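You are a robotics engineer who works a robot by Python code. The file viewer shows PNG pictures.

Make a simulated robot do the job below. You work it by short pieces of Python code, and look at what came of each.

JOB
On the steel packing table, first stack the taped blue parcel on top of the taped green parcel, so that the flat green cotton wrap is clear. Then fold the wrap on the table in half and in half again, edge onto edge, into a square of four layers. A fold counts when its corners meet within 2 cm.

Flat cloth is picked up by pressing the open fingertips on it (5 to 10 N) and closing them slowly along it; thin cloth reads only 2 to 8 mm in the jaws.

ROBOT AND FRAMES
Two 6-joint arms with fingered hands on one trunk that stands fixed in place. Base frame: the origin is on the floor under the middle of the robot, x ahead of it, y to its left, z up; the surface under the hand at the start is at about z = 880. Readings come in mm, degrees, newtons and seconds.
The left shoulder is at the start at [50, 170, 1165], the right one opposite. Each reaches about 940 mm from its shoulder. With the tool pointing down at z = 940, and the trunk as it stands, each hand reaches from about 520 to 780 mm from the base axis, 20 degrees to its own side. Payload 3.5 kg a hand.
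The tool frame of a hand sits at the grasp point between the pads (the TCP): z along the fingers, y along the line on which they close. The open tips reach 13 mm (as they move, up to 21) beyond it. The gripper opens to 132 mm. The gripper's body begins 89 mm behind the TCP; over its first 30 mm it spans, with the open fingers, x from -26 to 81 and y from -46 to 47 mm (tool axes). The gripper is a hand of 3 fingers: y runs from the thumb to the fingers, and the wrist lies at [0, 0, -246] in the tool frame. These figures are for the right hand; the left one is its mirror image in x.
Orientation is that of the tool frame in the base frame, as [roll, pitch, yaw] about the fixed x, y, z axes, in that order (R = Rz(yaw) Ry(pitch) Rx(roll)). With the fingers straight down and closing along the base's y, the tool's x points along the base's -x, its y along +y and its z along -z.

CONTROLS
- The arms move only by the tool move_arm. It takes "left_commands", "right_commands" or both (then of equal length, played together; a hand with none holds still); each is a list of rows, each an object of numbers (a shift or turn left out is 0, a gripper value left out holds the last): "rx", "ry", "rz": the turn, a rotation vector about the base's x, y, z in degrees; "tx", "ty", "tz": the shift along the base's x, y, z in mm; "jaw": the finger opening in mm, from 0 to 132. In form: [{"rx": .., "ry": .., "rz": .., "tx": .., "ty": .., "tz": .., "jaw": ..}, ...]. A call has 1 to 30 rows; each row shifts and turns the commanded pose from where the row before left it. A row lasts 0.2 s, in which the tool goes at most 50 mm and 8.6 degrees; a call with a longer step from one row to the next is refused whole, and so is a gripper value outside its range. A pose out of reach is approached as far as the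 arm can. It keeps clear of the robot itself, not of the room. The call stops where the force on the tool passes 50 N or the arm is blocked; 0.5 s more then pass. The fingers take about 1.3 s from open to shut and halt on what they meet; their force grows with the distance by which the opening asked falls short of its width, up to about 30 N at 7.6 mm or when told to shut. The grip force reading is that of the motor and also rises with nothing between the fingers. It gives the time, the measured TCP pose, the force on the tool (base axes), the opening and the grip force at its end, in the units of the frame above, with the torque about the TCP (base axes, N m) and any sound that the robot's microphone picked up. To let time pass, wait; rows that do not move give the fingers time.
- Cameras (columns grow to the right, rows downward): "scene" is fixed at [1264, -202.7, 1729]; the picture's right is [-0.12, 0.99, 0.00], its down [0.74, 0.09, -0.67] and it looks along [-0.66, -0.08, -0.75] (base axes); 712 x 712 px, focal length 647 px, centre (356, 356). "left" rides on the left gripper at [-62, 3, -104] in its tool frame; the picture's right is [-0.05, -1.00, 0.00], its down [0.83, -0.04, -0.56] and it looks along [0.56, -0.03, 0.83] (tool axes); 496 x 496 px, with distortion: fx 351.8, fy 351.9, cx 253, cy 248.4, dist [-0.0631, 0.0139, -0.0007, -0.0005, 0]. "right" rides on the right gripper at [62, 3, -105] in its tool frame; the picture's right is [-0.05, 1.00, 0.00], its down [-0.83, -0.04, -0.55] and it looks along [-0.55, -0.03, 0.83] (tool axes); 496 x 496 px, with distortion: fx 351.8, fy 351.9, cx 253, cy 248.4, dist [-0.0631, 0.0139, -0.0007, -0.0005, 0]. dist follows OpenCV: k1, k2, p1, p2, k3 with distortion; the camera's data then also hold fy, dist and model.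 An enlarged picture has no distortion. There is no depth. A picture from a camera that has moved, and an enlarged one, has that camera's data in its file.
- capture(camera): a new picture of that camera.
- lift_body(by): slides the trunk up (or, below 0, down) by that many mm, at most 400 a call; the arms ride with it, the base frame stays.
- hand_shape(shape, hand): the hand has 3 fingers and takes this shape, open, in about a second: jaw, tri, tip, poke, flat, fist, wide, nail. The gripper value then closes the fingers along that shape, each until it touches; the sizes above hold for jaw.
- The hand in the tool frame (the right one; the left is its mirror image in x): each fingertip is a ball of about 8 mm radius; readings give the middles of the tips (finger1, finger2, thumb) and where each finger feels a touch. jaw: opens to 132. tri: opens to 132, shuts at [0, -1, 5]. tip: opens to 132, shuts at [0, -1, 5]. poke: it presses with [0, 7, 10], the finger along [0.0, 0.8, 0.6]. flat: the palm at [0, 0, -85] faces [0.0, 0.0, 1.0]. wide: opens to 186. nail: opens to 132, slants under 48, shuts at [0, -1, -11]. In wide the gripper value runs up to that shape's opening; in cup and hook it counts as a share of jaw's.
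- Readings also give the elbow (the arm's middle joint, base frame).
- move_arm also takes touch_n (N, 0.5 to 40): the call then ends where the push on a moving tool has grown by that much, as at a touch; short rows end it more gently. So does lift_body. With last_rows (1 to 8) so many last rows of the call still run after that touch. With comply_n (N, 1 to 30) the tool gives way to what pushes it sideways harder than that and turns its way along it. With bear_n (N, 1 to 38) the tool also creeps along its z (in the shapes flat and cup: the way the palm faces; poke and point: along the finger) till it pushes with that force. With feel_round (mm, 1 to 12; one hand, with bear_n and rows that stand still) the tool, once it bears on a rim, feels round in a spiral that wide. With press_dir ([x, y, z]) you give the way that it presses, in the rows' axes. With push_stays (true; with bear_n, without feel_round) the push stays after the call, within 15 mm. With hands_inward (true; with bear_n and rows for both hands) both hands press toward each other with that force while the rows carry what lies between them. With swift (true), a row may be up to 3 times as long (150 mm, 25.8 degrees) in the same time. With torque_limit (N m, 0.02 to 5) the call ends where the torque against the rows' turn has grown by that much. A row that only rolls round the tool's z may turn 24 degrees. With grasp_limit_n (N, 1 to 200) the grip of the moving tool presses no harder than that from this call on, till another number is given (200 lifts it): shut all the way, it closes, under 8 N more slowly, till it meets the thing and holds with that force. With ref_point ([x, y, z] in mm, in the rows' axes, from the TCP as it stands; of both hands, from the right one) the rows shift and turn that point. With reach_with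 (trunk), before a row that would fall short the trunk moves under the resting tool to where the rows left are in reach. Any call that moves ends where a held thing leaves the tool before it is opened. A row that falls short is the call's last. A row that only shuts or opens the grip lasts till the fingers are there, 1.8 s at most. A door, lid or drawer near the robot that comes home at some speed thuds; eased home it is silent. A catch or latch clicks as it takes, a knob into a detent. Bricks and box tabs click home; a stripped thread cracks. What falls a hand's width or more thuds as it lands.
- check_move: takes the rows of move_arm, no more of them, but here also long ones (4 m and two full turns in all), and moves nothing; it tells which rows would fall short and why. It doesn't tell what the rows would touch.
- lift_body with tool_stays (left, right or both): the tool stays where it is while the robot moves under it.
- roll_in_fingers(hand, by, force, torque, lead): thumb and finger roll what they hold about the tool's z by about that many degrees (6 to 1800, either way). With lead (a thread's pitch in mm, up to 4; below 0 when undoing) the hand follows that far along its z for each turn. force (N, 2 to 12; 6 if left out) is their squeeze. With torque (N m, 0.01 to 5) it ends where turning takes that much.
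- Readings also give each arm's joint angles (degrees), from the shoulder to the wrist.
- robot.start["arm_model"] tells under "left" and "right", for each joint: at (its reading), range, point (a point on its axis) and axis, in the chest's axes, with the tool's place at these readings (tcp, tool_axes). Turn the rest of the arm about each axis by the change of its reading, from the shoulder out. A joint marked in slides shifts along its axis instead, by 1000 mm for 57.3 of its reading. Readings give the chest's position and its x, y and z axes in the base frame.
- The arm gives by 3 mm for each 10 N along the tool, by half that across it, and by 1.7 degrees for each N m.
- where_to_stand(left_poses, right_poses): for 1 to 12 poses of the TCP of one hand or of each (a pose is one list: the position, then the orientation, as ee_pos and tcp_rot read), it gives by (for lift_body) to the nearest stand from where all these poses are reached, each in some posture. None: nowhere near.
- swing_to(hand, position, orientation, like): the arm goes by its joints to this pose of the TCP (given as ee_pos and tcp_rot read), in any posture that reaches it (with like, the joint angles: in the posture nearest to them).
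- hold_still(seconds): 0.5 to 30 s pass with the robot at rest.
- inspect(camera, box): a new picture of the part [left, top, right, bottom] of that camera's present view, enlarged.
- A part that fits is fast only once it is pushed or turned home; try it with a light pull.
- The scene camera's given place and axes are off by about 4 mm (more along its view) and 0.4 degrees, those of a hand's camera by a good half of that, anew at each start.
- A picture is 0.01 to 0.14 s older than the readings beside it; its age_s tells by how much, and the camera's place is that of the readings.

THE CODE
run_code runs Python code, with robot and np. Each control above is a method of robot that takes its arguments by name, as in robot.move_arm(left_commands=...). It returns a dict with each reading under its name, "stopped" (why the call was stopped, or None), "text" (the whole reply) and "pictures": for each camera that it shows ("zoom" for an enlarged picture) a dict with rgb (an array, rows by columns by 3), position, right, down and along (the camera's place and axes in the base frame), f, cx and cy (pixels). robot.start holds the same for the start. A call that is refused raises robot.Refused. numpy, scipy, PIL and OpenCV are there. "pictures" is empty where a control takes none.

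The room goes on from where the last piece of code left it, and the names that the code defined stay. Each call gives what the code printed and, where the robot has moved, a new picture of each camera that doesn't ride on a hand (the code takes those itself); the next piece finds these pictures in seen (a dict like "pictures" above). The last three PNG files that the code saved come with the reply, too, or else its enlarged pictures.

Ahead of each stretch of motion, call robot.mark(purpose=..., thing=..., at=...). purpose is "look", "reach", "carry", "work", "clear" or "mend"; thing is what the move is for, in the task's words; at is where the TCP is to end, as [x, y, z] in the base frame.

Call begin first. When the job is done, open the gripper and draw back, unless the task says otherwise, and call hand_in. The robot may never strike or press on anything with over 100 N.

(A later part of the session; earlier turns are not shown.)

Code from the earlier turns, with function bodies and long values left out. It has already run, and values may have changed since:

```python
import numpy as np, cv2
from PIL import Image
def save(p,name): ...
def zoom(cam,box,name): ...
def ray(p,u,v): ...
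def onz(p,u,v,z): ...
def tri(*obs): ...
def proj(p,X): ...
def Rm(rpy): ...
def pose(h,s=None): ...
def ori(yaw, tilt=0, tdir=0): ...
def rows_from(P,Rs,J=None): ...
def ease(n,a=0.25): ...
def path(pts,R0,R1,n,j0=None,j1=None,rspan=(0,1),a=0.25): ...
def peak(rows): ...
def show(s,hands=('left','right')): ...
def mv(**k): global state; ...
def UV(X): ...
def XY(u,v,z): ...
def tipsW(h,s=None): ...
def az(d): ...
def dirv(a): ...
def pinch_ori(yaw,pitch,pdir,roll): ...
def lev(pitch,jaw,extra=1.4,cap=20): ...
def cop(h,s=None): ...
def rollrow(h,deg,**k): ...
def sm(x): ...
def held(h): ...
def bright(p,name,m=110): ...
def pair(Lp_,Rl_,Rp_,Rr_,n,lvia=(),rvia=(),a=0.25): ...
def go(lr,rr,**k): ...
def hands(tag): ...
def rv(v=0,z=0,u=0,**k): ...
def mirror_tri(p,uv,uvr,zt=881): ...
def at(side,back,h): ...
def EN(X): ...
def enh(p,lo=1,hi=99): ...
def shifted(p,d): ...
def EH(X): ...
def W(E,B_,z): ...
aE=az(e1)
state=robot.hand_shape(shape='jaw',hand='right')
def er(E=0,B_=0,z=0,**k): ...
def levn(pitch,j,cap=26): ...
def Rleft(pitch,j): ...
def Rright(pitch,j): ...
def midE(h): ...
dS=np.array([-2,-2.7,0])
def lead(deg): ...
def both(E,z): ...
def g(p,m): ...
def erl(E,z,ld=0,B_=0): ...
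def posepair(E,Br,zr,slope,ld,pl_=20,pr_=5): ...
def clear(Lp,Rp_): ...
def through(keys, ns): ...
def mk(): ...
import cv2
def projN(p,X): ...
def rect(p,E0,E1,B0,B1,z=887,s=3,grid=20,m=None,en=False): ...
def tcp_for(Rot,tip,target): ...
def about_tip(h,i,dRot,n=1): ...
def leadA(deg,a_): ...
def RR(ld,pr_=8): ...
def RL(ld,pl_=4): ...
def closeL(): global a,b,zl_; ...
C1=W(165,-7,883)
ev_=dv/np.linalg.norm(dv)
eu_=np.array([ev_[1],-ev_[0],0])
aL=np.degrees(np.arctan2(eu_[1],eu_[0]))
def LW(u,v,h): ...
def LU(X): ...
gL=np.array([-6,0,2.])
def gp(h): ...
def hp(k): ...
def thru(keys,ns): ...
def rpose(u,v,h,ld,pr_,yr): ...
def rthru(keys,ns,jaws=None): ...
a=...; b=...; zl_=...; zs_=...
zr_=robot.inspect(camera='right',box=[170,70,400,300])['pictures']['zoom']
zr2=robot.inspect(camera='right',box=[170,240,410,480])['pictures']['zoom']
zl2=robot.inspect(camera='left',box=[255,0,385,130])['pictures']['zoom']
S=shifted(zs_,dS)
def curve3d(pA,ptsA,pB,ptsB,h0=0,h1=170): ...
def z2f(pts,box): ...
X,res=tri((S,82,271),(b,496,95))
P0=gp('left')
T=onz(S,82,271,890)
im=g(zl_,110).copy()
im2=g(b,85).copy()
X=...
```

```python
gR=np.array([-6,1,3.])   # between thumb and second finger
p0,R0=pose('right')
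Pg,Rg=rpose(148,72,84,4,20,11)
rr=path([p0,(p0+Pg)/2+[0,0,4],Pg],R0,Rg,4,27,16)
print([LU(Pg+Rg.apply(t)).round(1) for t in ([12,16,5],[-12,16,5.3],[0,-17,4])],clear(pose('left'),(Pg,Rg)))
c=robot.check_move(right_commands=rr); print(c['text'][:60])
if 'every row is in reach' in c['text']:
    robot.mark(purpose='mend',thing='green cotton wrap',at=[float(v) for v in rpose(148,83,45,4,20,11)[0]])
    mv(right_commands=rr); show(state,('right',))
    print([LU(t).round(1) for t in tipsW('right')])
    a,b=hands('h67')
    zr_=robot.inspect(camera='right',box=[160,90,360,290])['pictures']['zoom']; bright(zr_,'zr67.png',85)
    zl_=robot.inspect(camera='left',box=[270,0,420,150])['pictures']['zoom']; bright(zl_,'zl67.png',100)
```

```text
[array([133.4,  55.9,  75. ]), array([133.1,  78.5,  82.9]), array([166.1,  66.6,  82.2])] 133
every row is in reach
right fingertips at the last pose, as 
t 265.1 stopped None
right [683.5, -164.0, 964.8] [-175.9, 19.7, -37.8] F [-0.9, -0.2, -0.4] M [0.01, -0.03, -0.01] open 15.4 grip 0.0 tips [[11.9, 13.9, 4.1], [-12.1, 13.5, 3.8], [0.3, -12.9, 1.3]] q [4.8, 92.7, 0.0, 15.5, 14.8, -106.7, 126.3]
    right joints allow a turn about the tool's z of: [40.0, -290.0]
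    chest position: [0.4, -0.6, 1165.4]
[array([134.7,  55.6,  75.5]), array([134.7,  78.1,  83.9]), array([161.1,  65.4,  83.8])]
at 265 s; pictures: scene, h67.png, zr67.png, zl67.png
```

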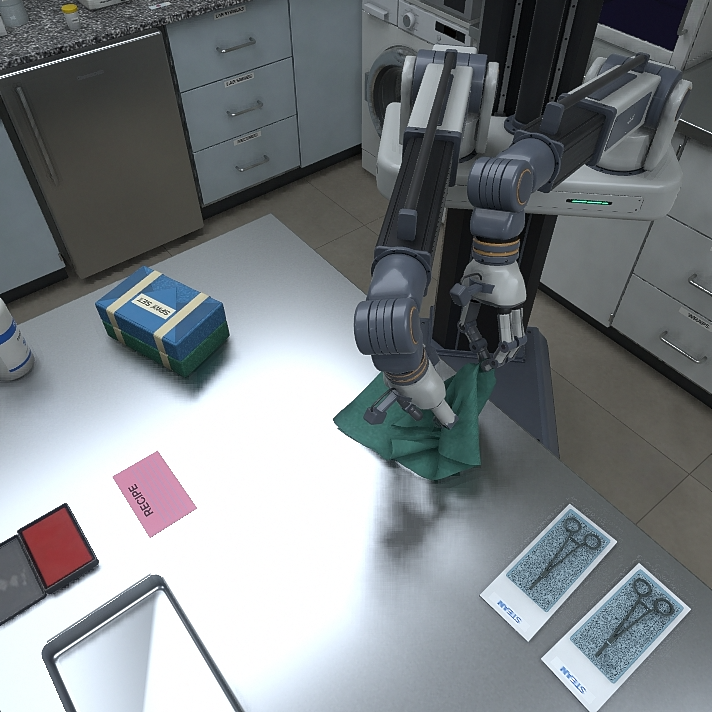

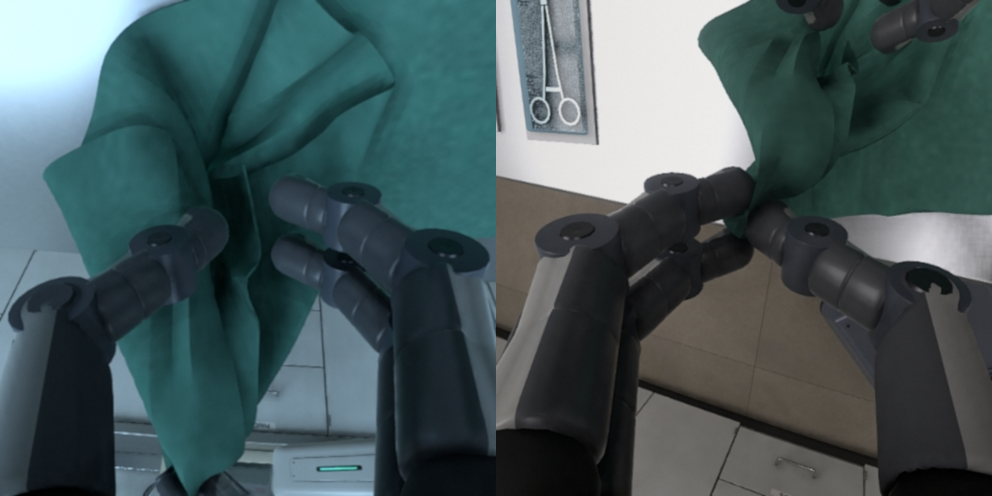

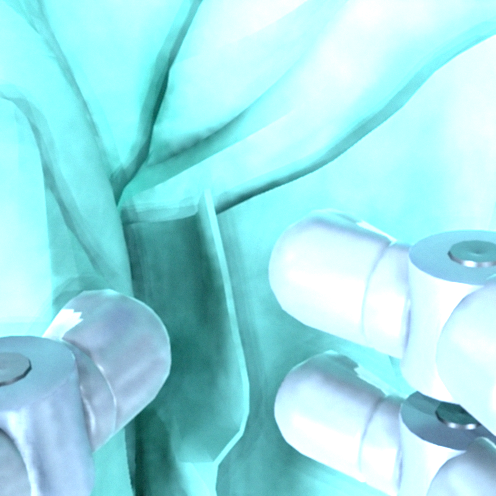

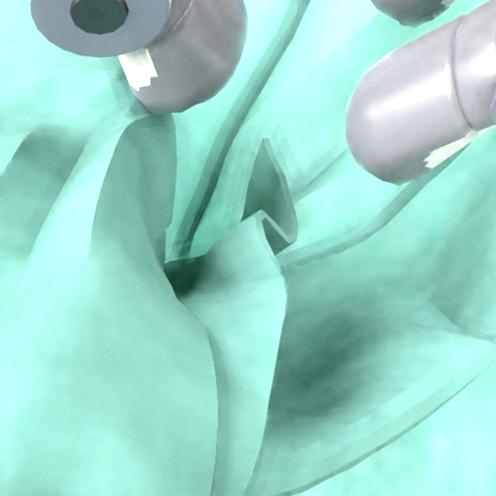

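```python
for nm,l_,r_ in [('tip',(267,139),(207,192)),('zig2',(294,238),(246,425)),('zig1',(261,212),(214,465))]:
    X,res=tri((zl_,*l_),(zr_,*r_)); print(nm,LU(X).round(1),res)
for nm,l_,r_ in [('thumb',(190,60),(115,345)),('finger2',(402,125),(328,405))]:
    X,res=tri((zl_,*l_),(zr_,*r_)); print(nm,LU(X).round(1),res)
print([(h,LU(onz(zr_,198,215,880.5+h))[:2].round(),proj(zl_,onz(zr_,198,215,880.5+h)).round()) for h in (15,25,35)])
```

```text
tip [153.9  71.   43.6] [1.8, 1.8]
zig2 [146.6  91.4  78.8] [1.7, 1.7]
zig1 [151.4  89.2  88.2] [1.7, 1.7]
thumb [164.5  67.7  80.8] [2.0, 2.0]
finger2 [133.6  78.3  84. ] [1.5, 1.5]
[(15, array([162., 102.]), array([204., 339.])), (25, array([161.,  93.]), array([212., 287.])), (35, array([159.,  84.]), array([222., 229.]))]
at 265 s; pictures: none, as the robot has not moved
```

```python
p0,R0=pose('right')
Pg,Rg=rpose(151.5,88,53,4,20,11)
rr=path([p0,Pg],R0,Rg,4)+[dict(jaw=9),dict(jaw=3),dict(jaw=0),{}]
robot.mark(purpose='mend',thing='green cotton wrap',at=[float(v) for v in Pg])
mv(right_commands=rr,grasp_limit_n=15); show(state,('right',))
print([LU(t).round(1) for t in tipsW('right')])
a,b=hands('h68')
zr_=robot.inspect(camera='right',box=[160,120,360,320])['pictures']['zoom']; bright(zr_,'zr68.png',85)
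zl_=robot.inspect(camera='left',box=[270,0,420,150])['pictures']['zoom']; bright(zl_,'zl68.png',100)
```

```text
t 268.5 stopped None
right [673.4, -149.8, 934.2] [-175.9, 19.7, -37.8] F [0.4, 0.1, -0.5] M [-0.02, -0.01, -0.03] open 0.6 grip 14.7 tips [[12.4, 4.7, 3.6], [-11.8, 6.4, 4.0], [-0.1, -2.7, 1.4]] q [3.8, 90.2, 0.0, 14.9, 14.8, -104.0, 126.6]
    left_mean force: [0.03, 0.09, 0.06]
    right_mean force: [0.12, 0.25, -0.04]
    right joints allow a turn about the tool's z of: [40.0, -290.0]
    chest position: [0.3, -0.6, 1165.3]
[array([148.6,  71.7,  45.8]), array([146.6,  94.6,  53.5]), array([155.7,  82.6,  52.6])]
at 269 s; pictures: scene, h68.png, zr68.png, zl68.png
```

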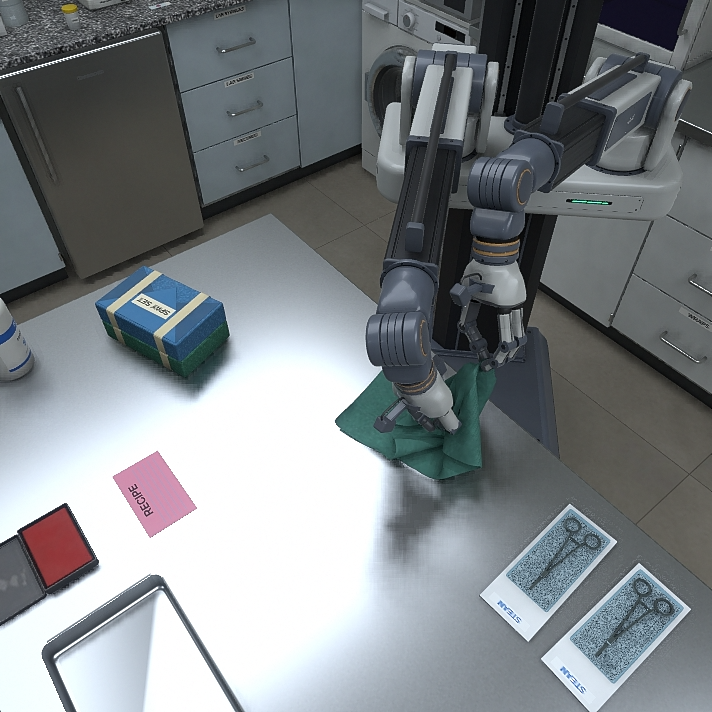

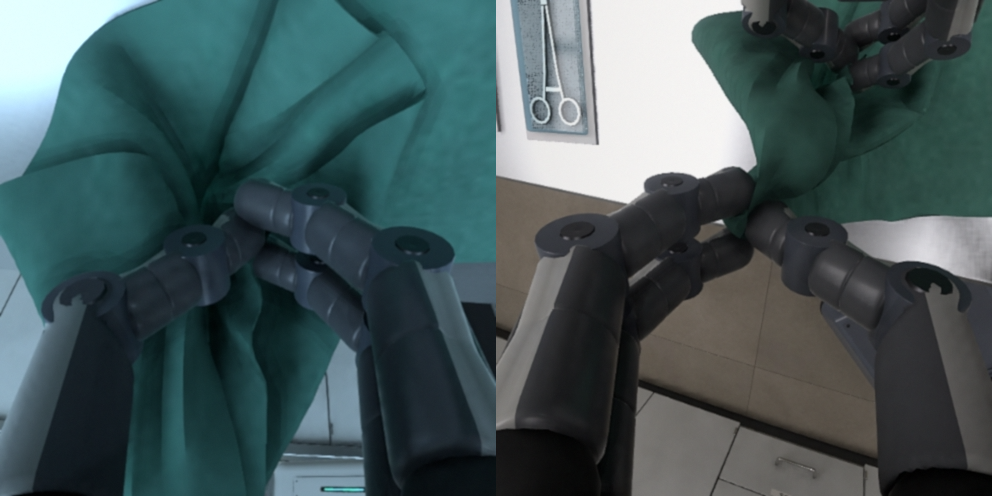

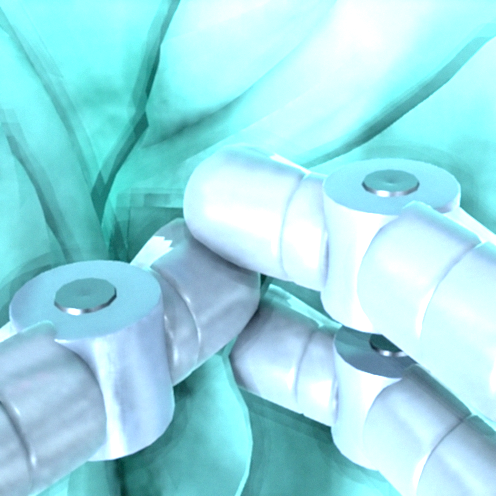

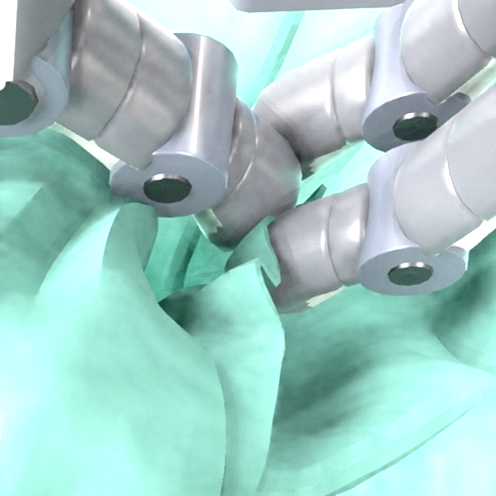

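```python
q6=(151.5,88,53,4,20,11); q7=(180,17,160,17,8,11)
rr=rthru([q6,(152,60,76,8,18,11),(165,30,118,13,13,11),q7],[3,3,3])
c=robot.check_move(right_commands=rr); print(c['text'][:60])
if 'every row is in reach' in c['text']:
    robot.mark(purpose='mend',thing='green cotton wrap',at=[float(v) for v in rpose(*q7)[0]])
    mv(right_commands=rr); show(state)
    a,b=hands('h69')
    ps=robot.capture(camera='scene')['pictures']['scene']
    c=proj(ps,LW(130,70,60))
    zs_=robot.inspect(camera='scene',box=[int(c[0]-100),int(c[1]-100),int(c[0]+100),int(c[1]+100)])['pictures']['zoom']; bright(zs_,'zs69.png',170)
```

```text
clearance 124 reach 695
every row is in reach
right fingertips at the last pose, as 
t 270.8 stopped None
left [633.1, -88.2, 1037.8] [162.2, 12.8, 135.4] F [-0.1, -0.6, -0.4] M [0.01, -0.01, -0.02] open 7.7 grip 15.2 tips [[-12.4, 7.0, 2.0], [12.3, 5.8, 2.2], [-0.7, -5.8, 1.5]] q [-29.3, 100.4, 0.0, 8.7, -14.0, -83.4, 76.4]
right [747.5, -173.6, 1043.3] [-163.0, 8.0, -37.0] F [-1.0, 0.1, 0.7] M [-0.01, -0.03, 0.01] open 0.0 grip 15.3 tips [[12.2, 3.2, 3.2], [-11.8, 6.4, 4.0], [-0.1, -2.7, 1.4]] q [6.8, 99.4, 0.0, 15.7, 18.9, -97.1, 124.1]
    right joints allow a turn about the tool's z of: [40.0, -290.0]
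    chest position: [0.4, -0.6, 1165.3]
at 271 s; pictures: scene, h69.png, zs69.png
```

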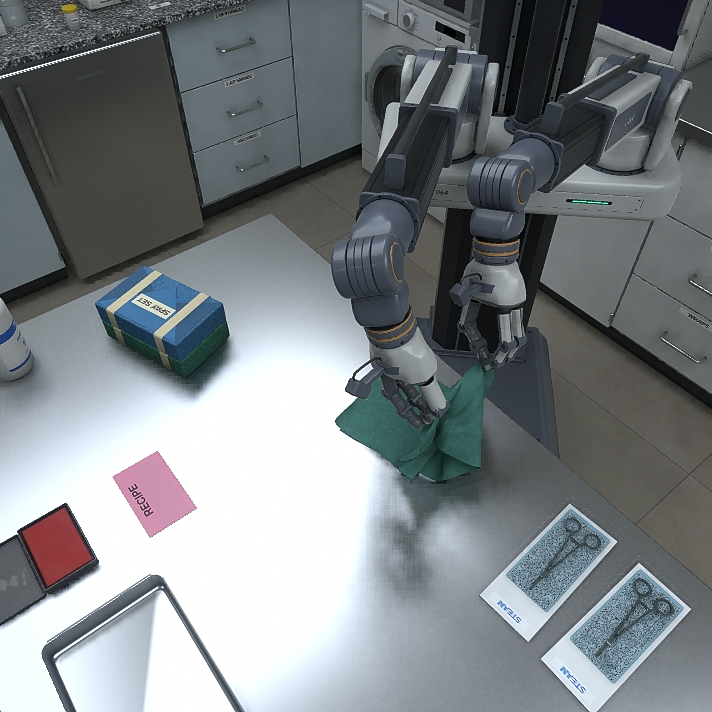

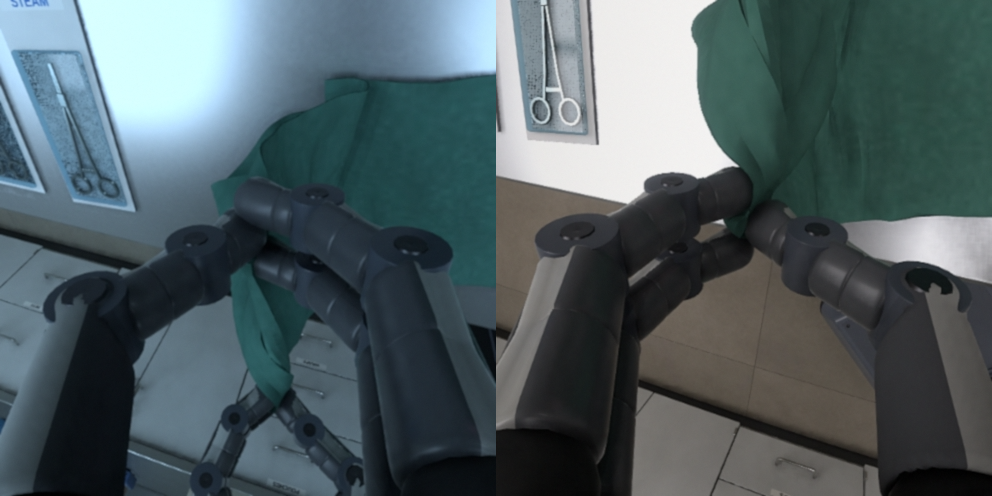

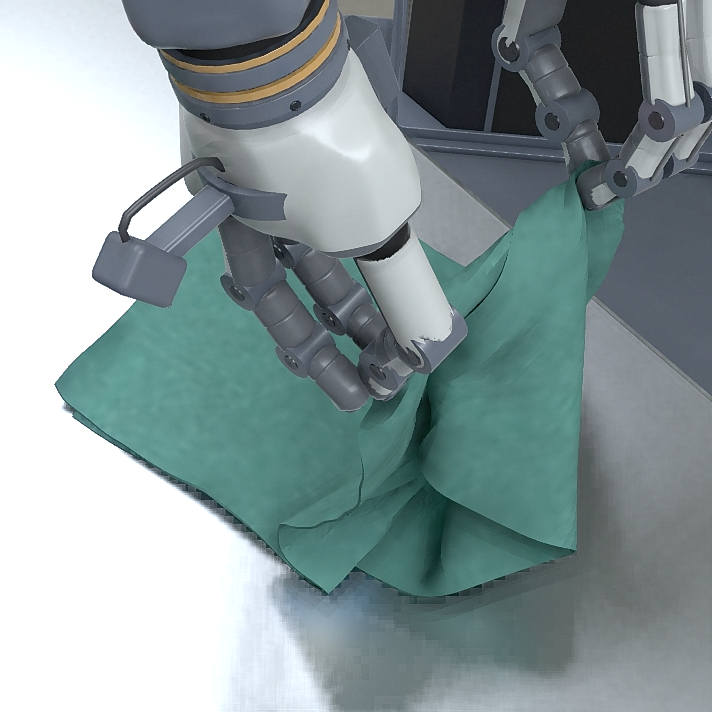

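```python
S=shifted(zs_,dS)
for nm,s_,z in [('R',(55,385),888),('N',(73,417),882),('innerfold',(330,595),884),('Sbend',(279,527),900),('Lbulge',(576,550),925)]:
    print(nm,LU(onz(S,*s_,z)).round(1))
X,res=tri((S,330,595),(b,368,82)); print('innerfold',LU(X).round(1),res)
X,res=tri((S,279,527),(b,366,100)); print('Sbend',LU(X).round(1),res)
for uv in [(495,216),(440,217),(380,220),(300,218)]: print(uv,LU(onz(a,*uv,884)).round(1))
print(LU(gp('right')),LU(gp('left')))
zl_=robot.inspect(camera='left',box=[180,0,420,240])['pictures']['zoom']; bright(zl_,'zl69.png',110)
c2=proj(ps,LW(180,40,80))
z2=robot.inspect(camera='scene',box=[int(c2[0]-50),int(c2[1]-50),int(c2[0]+50),int(c2[1]+50)])['pictures']['zoom']; bright(z2,'zs69b.png',140)
```

```text
R [18.  -6.1  7.5]
N [33.2 -9.5  1.5]
innerfold [175.9   3.5   3.5]
Sbend [144.5   4.8  19.5]
Lbulge [246.6  69.9  44.5]
innerfold [150.7  31.2 -62.1] [4.6, 4.6]
Sbend [146.8   7.8  22.8] [4.5, 4.5]
(495, 216) [ 45.9 171.6   3.5]
(440, 217) [ 80.8 175.9   3.5]
(380, 220) [121.2 182.4   3.5]
(300, 218) [180.7 186.9   3.5]
[180.4  15.8 160.5] [175.7 145.8 156.8]
at 271 s; pictures: zl69.png, zs69b.png
```

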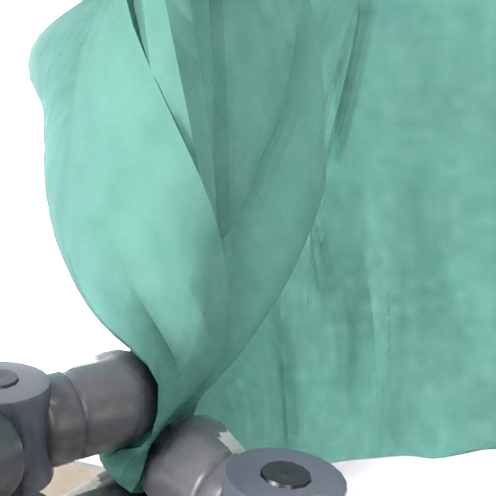

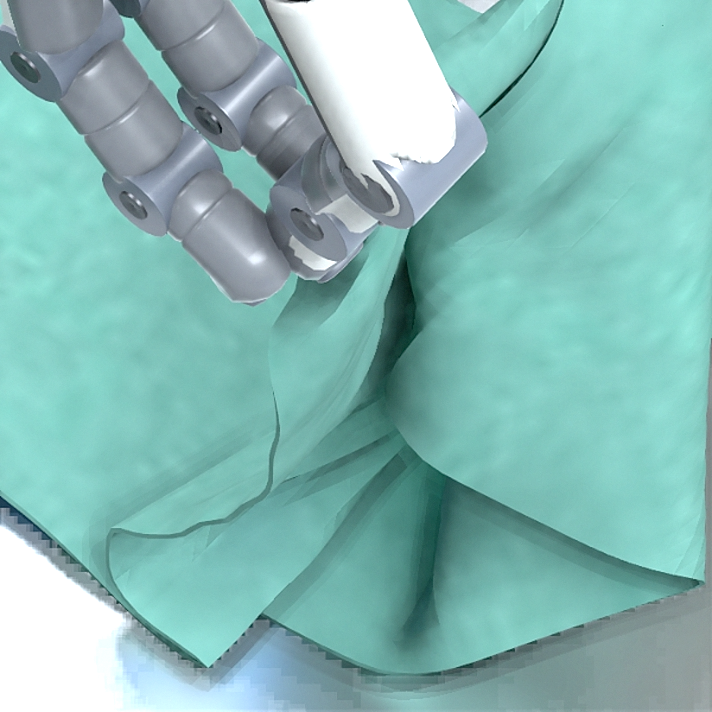

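```python
c2=proj(ps,LW(20,80,4))
z2=robot.inspect(camera='scene',box=[int(c2[0]-55),int(c2[1]-55),int(c2[0]+55),int(c2[1]+55)])['pictures']['zoom']; bright(z2,'zs69c.png',170)
def rectL(p,u0,u1,v0,v1,h=4,s=3,grid=20,m=None,en=False):
    Ug,Vg=np.meshgrid(u0+np.arange(int((u1-u0)*s))/s,v1-np.arange(int((v1-v0)*s))/s)
    X=C1[None,None,:]+Ug[...,None]*eu_+Vg[...,None]*ev_; X[...,2]=880.5+h
    u,v=projN(p,X); src=enh(p) if en else (g(p,m) if m else p['rgb'])
    im=cv2.remap(src,u.astype(np.float32),v.astype(np.float32),cv2.INTER_LINEAR).copy()
    for U in range(int(np.ceil(u0/grid))*grid,int(u1),grid):
        x=int((U-u0)*s); cv2.putText(im,str(U),(x-10,10),0,0.33,(255,0,0),1)
        for V in range(int(np.ceil(v0/grid))*grid,int(v1),grid): cv2.circle(im,(x,int((v1-V)*s)),1,(255,0,0),-1)
    for V in range(int(np.ceil(v0/grid))*grid,int(v1),grid): cv2.putText(im,str(V),(0,int((v1-V)*s)+3),0,0.33,(255,0,0),1)
    return im
Image.fromarray(rectL(shifted(zs_,dS),-30,230,-30,210,m=170)).save('r69.png')
```

```text
at 271 s; pictures: zs69c.png, r69.png
```

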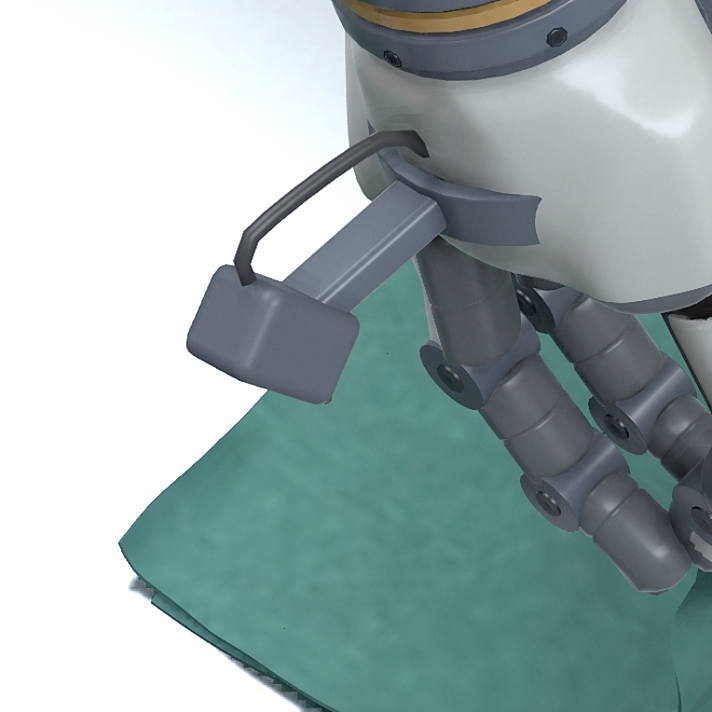

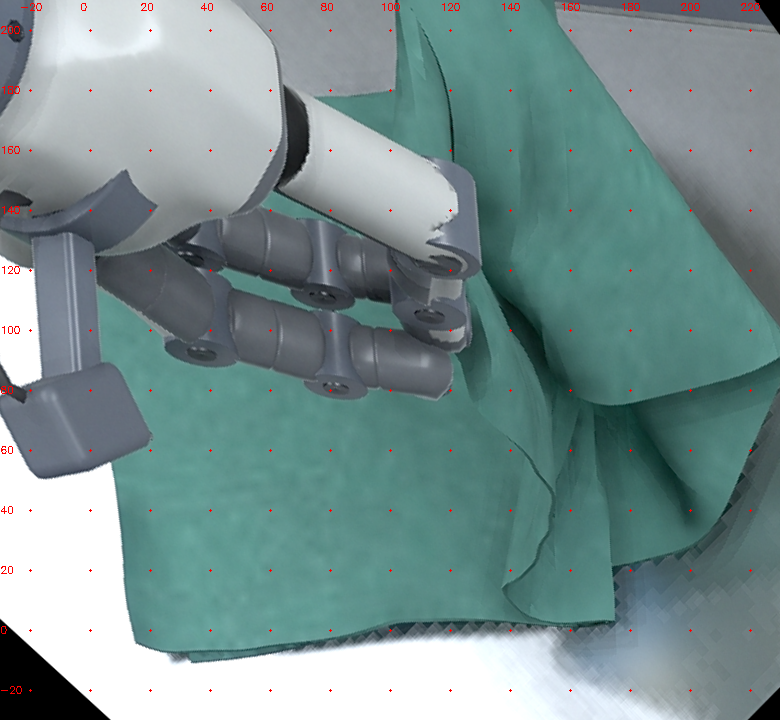

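```python
C1n=LW(24.5,-7.5,2.5); aL=aL+7.5; C1=C1n; eu_=dirv(aL); ev_=dirv(aL+90)
print(aL-aE,LU(gp('right')).round(1),LU(gp('left')).round(1))
n0=(*LU(gp('right')),*LU(gp('left')),17,8,14,11,10)
print([np.degrees((hp(n0)[i][1]*pose(h)[1].inv()).magnitude()).round(1) for i,h in enumerate(('left','right'))])
n1=(186,19,171,176,156,156,20,8,15,17,16)
lr,rr=thru([n0,(172,12,176,173,146,158,19,8,15,14,13),n1],[2,2])
robot.mark(purpose='work',thing='green cotton wrap',at=[float(v) for v in hp(n1)[1][0]])
if go(lr,rr):
    show(state)
    a,b=hands('h70')
    ps=robot.capture(camera='scene')['pictures']['scene']
    c=proj(ps,LW(120,70,60))
    zs_=robot.inspect(camera='scene',box=[int(c[0]-100),int(c[1]-100),int(c[0]+100),int(c[1]+100)])['pictures']['zoom']; bright(zs_,'zs70.png',170)
    Image.fromarray(rectL(shifted(zs_,dS),-30,230,-30,210,m=170)).save('r70.png')
```

```text
18.966676162994894 [157.6   2.7 160.5] [169.9 132.2 156.8]
[np.float64(2.8), np.float64(2.2)]
clearance 104 span [130, 133, 135, 137, 138]
right hand would fall short: row 1 (row 1: joint 3 at its end (1 is at the shoulder); short by 6.0 mm and 1.0 degrees; another posture of the arm reaches the last pose; with reach_with the robot looks for a place from which the rows are in reach)
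left fingertips at the last pose, as now bent (base frame): [[629.0, -73.0, 1039.0], [611.0, -59.0, 1033.0], [613.0, -76.0, 1034.0]]
right fingertips at the last pose, as now bent (base frame): [[758.0, -148.0, 1049.0], [736.0, -138.0, 1050.0], [750.0, -138.0, 1054.0]]
at 271 s; pictures: scene
```

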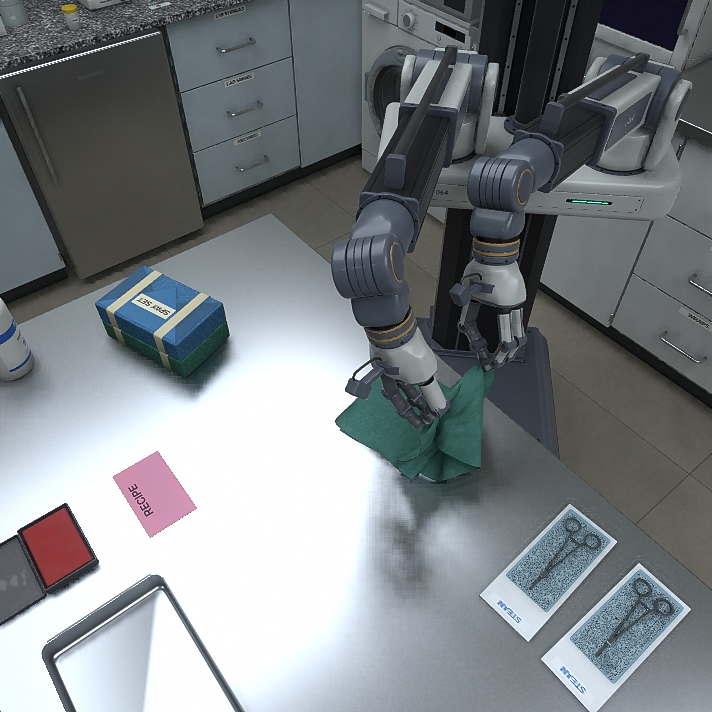

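```python
def hp(k):
    ur,vr,hr,ul,vl,hl,ldr,ldl,pr_,pl_,yr,yl=k
    Rr=leadA(ldr,aL)*leadA(pr_,aL+90)*ori(aE-90+yr); Rl=leadA(ldl,aL)*leadA(pl_,aL-90)*ori(aE+90+yl)
    return (LW(ul,vl,hl)-Rl.apply(gL),Rl),(LW(ur,vr,hr)-Rr.apply(gR),Rr)
n0=(*LU(gp('right')),*LU(gp('left')),18,15,6,16,11,10)
print([np.degrees((hp(n0)[i][1]*pose(h)[1].inv()).magnitude()).round(1) for i,h in enumerate(('left','right'))])
n1=(186,19,171,176,156,156,23,8,3,15,17,16)
lr,rr=thru([n0,(172,12,174,173,146,158,22,11,3,15,14,13),n1],[2,2])
robot.mark(purpose='work',thing='green cotton wrap',at=[float(v) for v in hp(n1)[1][0]])
if go(lr,rr):
    show(state)
    a,b=hands('h70')
    ps=robot.capture(camera='scene')['pictures']['scene']
    c=proj(ps,LW(120,70,60))
    zs_=robot.inspect(camera='scene',box=[int(c[0]-100),int(c[1]-100),int(c[0]+100),int(c[1]+100)])['pictures']['zoom']; bright(zs_,'zs70.png',170)
    Image.fromarray(rectL(shifted(zs_,dS),-30,230,-30,210,m=170)).save('r70.png')
```

```text
[np.float64(0.2), np.float64(0.2)]
clearance 133 span [130, 133, 135, 137, 138]
t 272.4 stopped None
left [615.8, -71.4, 1038.0] [170.5, 14.6, 143.8] F [1.0, -0.9, 0.7] M [-0.04, -0.06, -0.03] open 7.7 grip 15.1 tips [[-12.4, 7.0, 2.0], [12.3, 5.8, 2.2], [-0.7, -5.8, 1.5]] q [-25.8, 101.3, 0.0, 7.8, -6.6, -85.2, 80.4]
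right [747.8, -141.2, 1053.2] [-157.0, 3.6, -31.7] F [0.1, 0.2, -0.6] M [-0.02, -0.02, -0.04] open 0.0 grip 15.1 tips [[12.5, 2.7, 4.1], [-11.8, 6.4, 4.0], [0.4, -2.8, 2.3]] q [5.2, 100.1, 0.0, 14.4, 22.2, -92.2, 119.6]
    left joints allow a turn about the tool's z of: [250.0, -90.0]
    right joints allow a turn about the tool's z of: [50.0, -290.0]
    chest position: [0.3, -0.6, 1165.4]
at 273 s; pictures: scene, h70.png, zs70.png, r70.png
```

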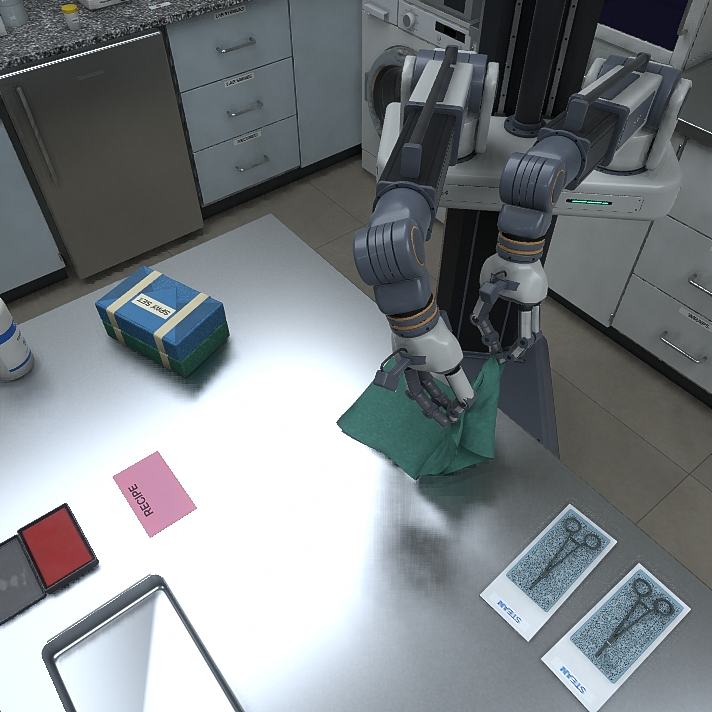

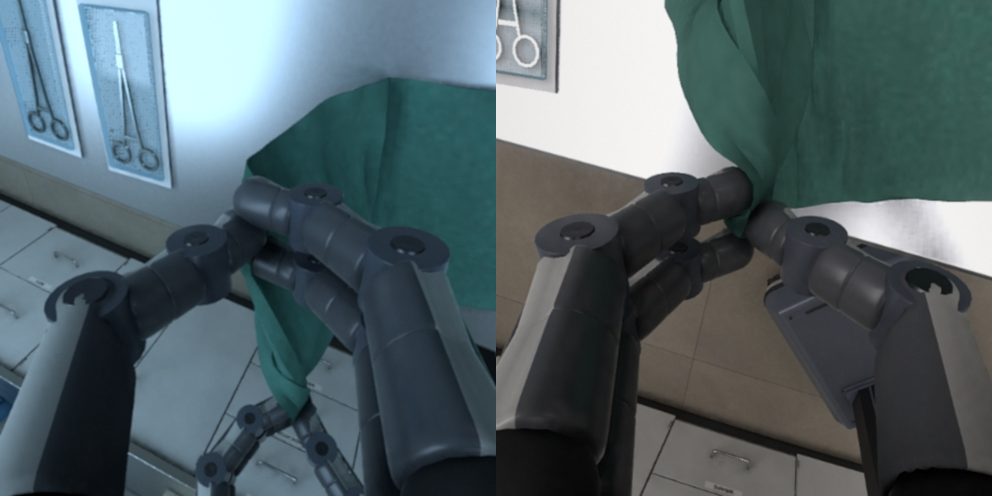

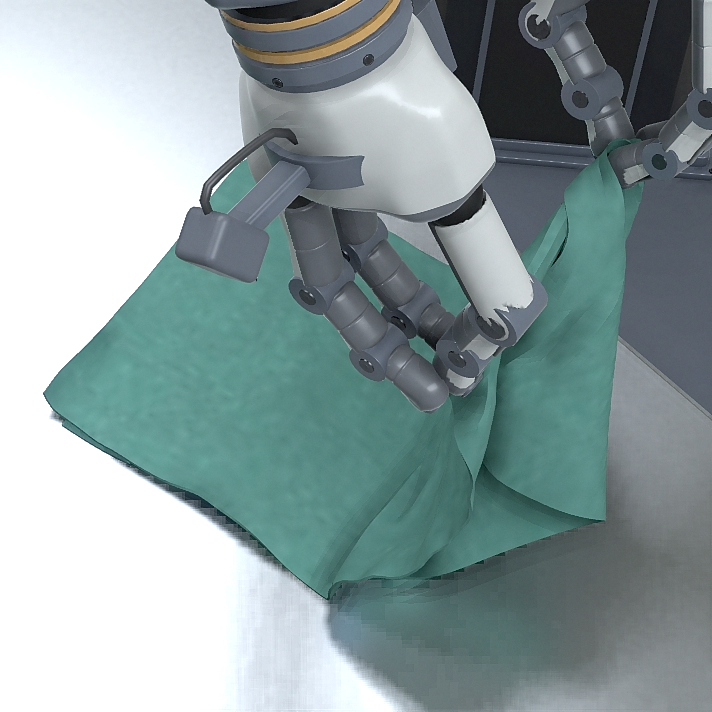

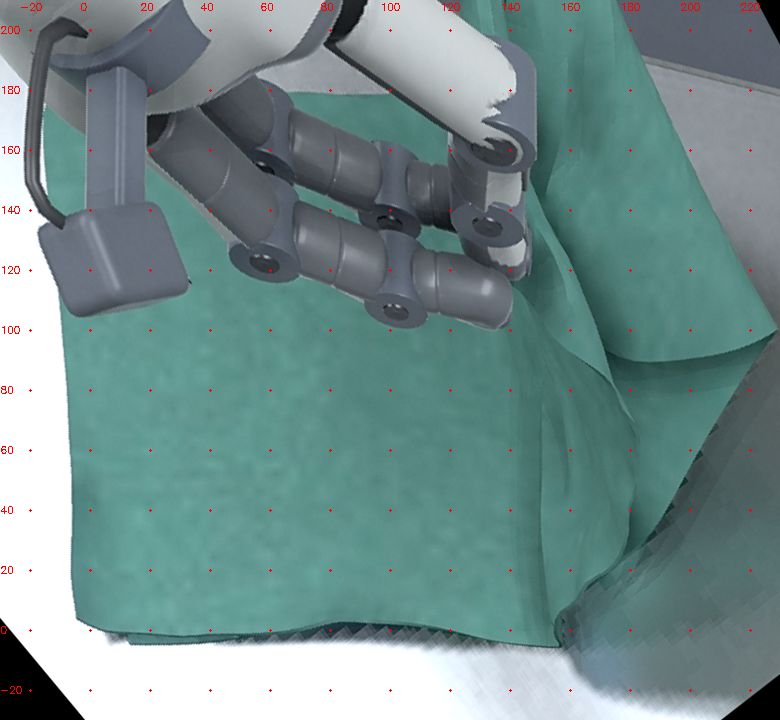

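```python
c2=proj(ps,LW(172,15,25))
z2=robot.inspect(camera='scene',box=[int(c2[0]-35),int(c2[1]-40),int(c2[0]+35),int(c2[1]+30)])['pictures']['zoom']; bright(z2,'zs70b.png',120)
zr_=robot.inspect(camera='right',box=[230,50,430,250])['pictures']['zoom']; bright(zr_,'zr70.png',85)
print(LU(onz(b,389,78,888)),LU(onz(b,246,162,925)))
```

```text
[157.9  -2.7   7.5] [248.7  48.2  44.5]
at 273 s; pictures: zs70b.png, zr70.png
```

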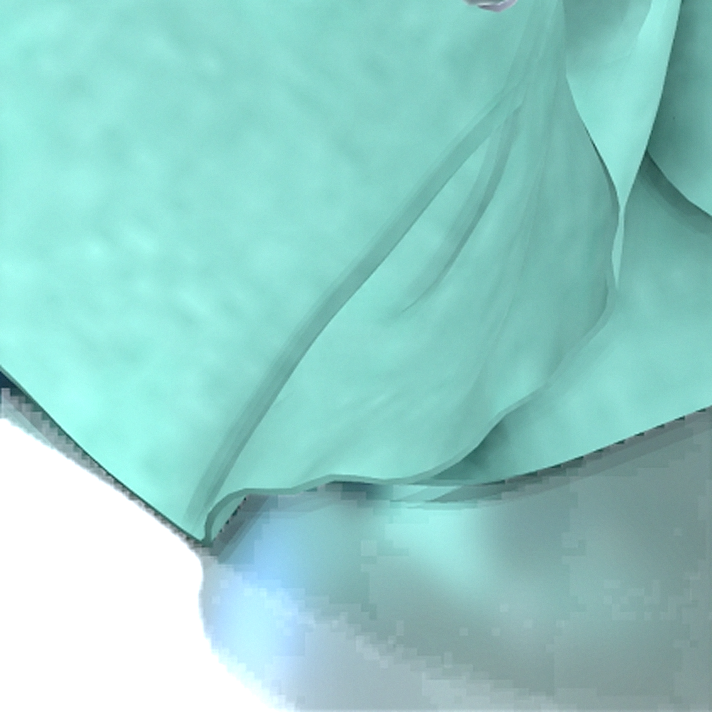

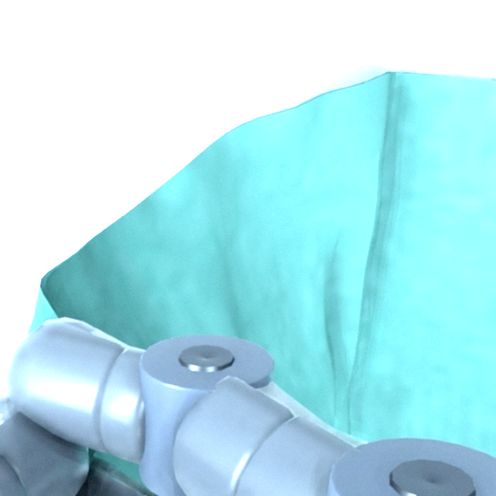

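```python
n2=(62,15,54,58,158,54,14,0,8,17,19,19)
lr,rr=thru([n1,(152,17,138,142,157,131,21,5,4,15,18,17),(108,16,95,102,158,93,18,2,6,16,19,18),n2],[3,3,3])
robot.mark(purpose='work',thing='green cotton wrap',at=[float(v) for v in hp(n2)[1][0]])
if go(lr,rr):
    show(state)
    a,b=hands('h71')
    ps=robot.capture(camera='scene')['pictures']['scene']
    c=proj(ps,LW(105,70,20))
    zs_=robot.inspect(camera='scene',box=[int(c[0]-100),int(c[1]-100),int(c[0]+100),int(c[1]+100)])['pictures']['zoom']; bright(zs_,'zs71.png',170)
    Image.fromarray(rectL(shifted(zs_,dS),-40,220,-30,210,m=170)).save('r71.png')
```

```text
clearance 134 span [138, 139, 140, 141, 141, 142, 142, 142, 143, 143]
t 275.5 stopped None
left [552.1, -171.8, 934.1] [180.0, 16.9, 148.4] F [1.0, 0.1, 0.2] M [-0.02, -0.04, 0.04] open 7.7 grip 15.5 tips [[-12.4, 7.0, 2.0], [12.3, 5.8, 2.2], [-0.7, -5.8, 1.5]] q [-34.6, 90.5, 0.0, 6.6, -1.0, -73.6, 93.2]
right [687.9, -248.7, 938.1] [-165.9, 7.8, -29.1] F [-1.5, 0.5, 0.1] M [-0.02, -0.02, -0.02] open 0.0 grip 15.4 tips [[12.2, 2.6, 2.9], [-11.3, 5.6, 4.1], [0.4, -2.8, 2.3]] q [12.9, 91.0, 0.0, 13.4, 15.9, -94.2, 107.9]
    left joints allow a turn about the tool's z of: [260.0, -80.0]
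    right joints allow a turn about the tool's z of: [60.0, -280.0]
    chest position: [0.2, -0.9, 1165.4]
at 276 s; pictures: scene, h71.png, zs71.png, r71.png
```

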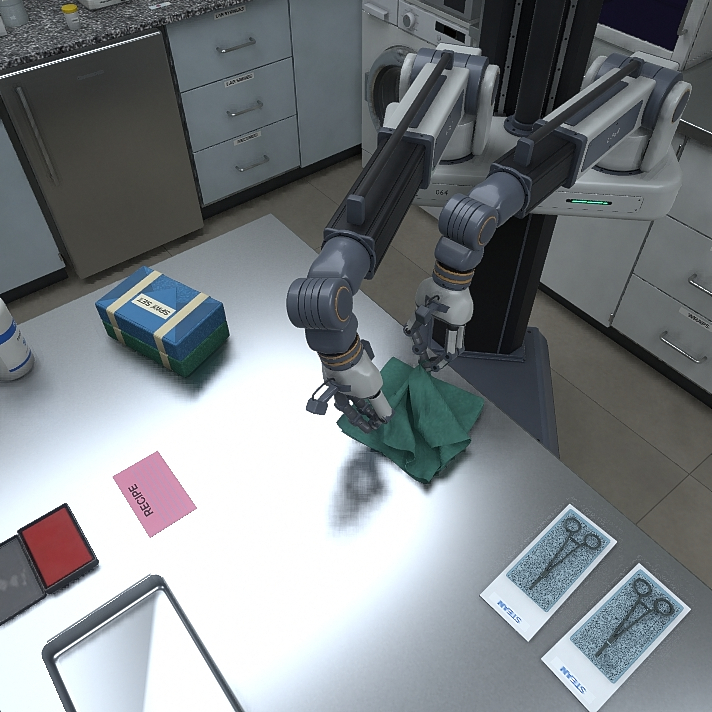

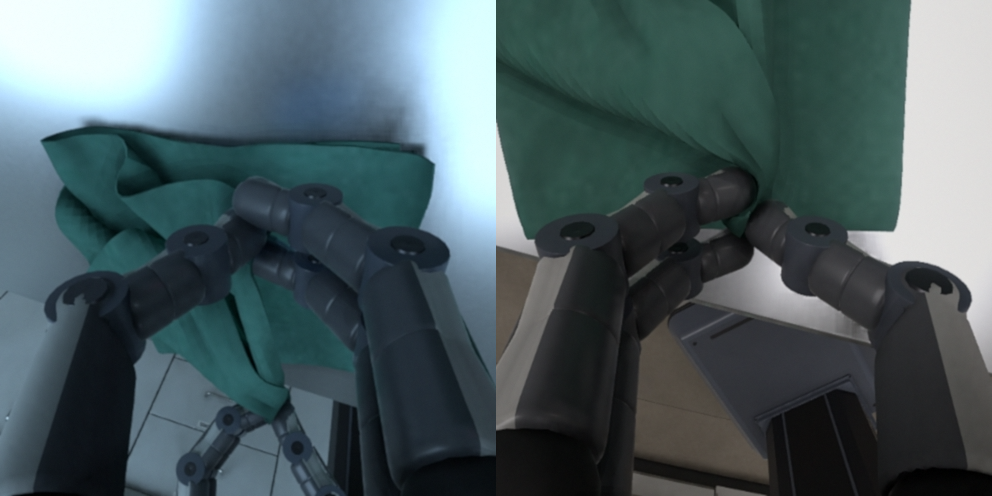

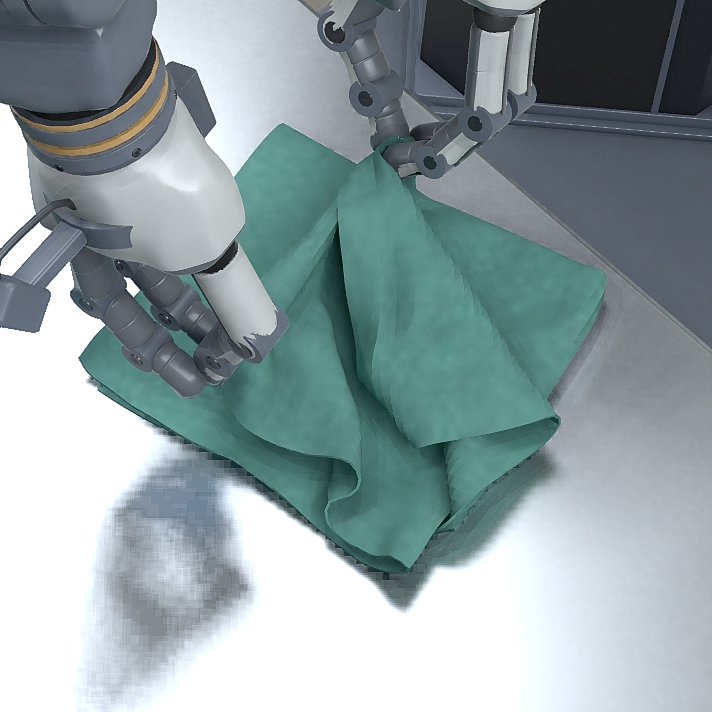

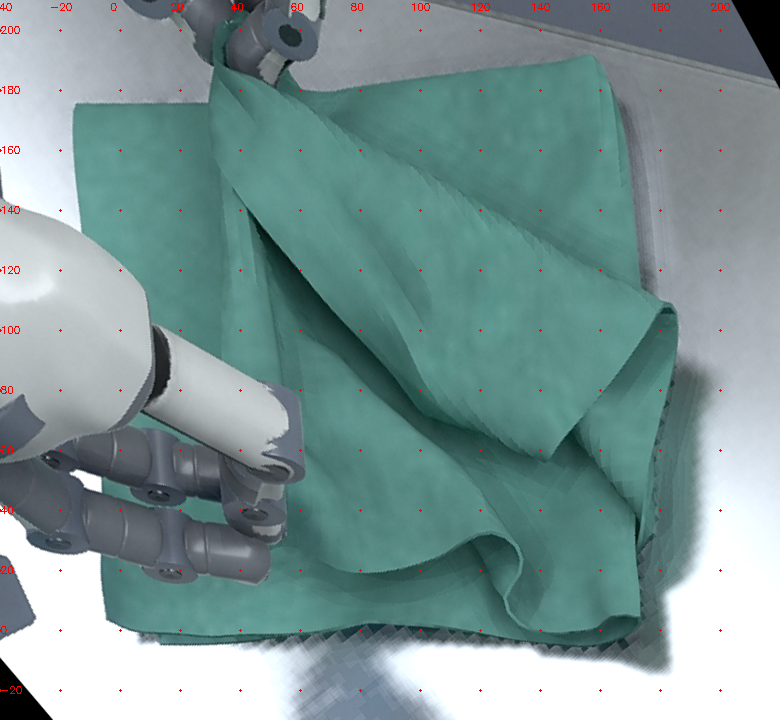

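```python
n3=(17,15,19,31,158,17,22,0,5,12,19,19)
lr,rr=thru([n2,(34,15,31,41,158,31,19,0,6,14,19,19),n3],[2,2])
robot.mark(purpose='work',thing='green cotton wrap',at=[float(v) for v in hp(n3)[1][0]])
if go(lr,rr):
    show(state)
    a,b=hands('h72')
    ps=robot.capture(camera='scene')['pictures']['scene']
    c=proj(ps,LW(85,70,15))
    zs_=robot.inspect(camera='scene',box=[int(c[0]-100),int(c[1]-100),int(c[0]+100),int(c[1]+100)])['pictures']['zoom']; bright(zs_,'zs72.png',170)
    Image.fromarray(np.hstack([rectL(b,-50,110,-40,60,s=4,m=90),rectL(a,-50,110,110,210,s=4,m=130)])).save('r72.png')
    print([LU(t).round(1) for t in tipsW('right')],[LU(t).round(1) for t in tipsW('left')])
```

```text
clearance 139 span [143, 143, 143, 143, 144]
t 276.8 stopped None
left [537.7, -193.8, 897.9] [-179.7, 12.1, 149.2] F [1.6, -0.7, 0.0] M [-0.02, 0.02, -0.01] open 7.7 grip 14.9 tips [[-12.4, 7.0, 2.0], [12.3, 5.8, 2.2], [-0.7, -5.8, 1.5]] q [-37.1, 87.4, 0.0, 7.8, -1.0, -75.3, 96.3]
right [663.4, -286.2, 901.8] [-157.7, 4.5, -29.5] F [-0.8, 1.2, -0.5] M [0.01, -0.02, 0.01] open 0.0 grip 15.2 tips [[12.2, 2.6, 2.9], [-11.3, 5.6, 4.1], [0.4, -2.8, 2.3]] q [19.4, 86.9, 0.0, 11.4, 22.7, -87.4, 99.8]
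    left joints allow a turn about the tool's z of: [260.0, -70.0]
    right joints allow a turn about the tool's z of: [70.0, -270.0]
    chest position: [0.1, -0.8, 1165.4]
[array([16.3, -2.1, 16.7]), array([13.2, 21.5, 16.3]), array([20.7,  9.6, 20.2])] [array([ 38.1, 152.7,  18. ]), array([ 36.7, 176.8,  12.6]), array([ 25.2, 164.2,  16.1])]
at 277 s; pictures: scene, h72.png, zs72.png, r72.png
```

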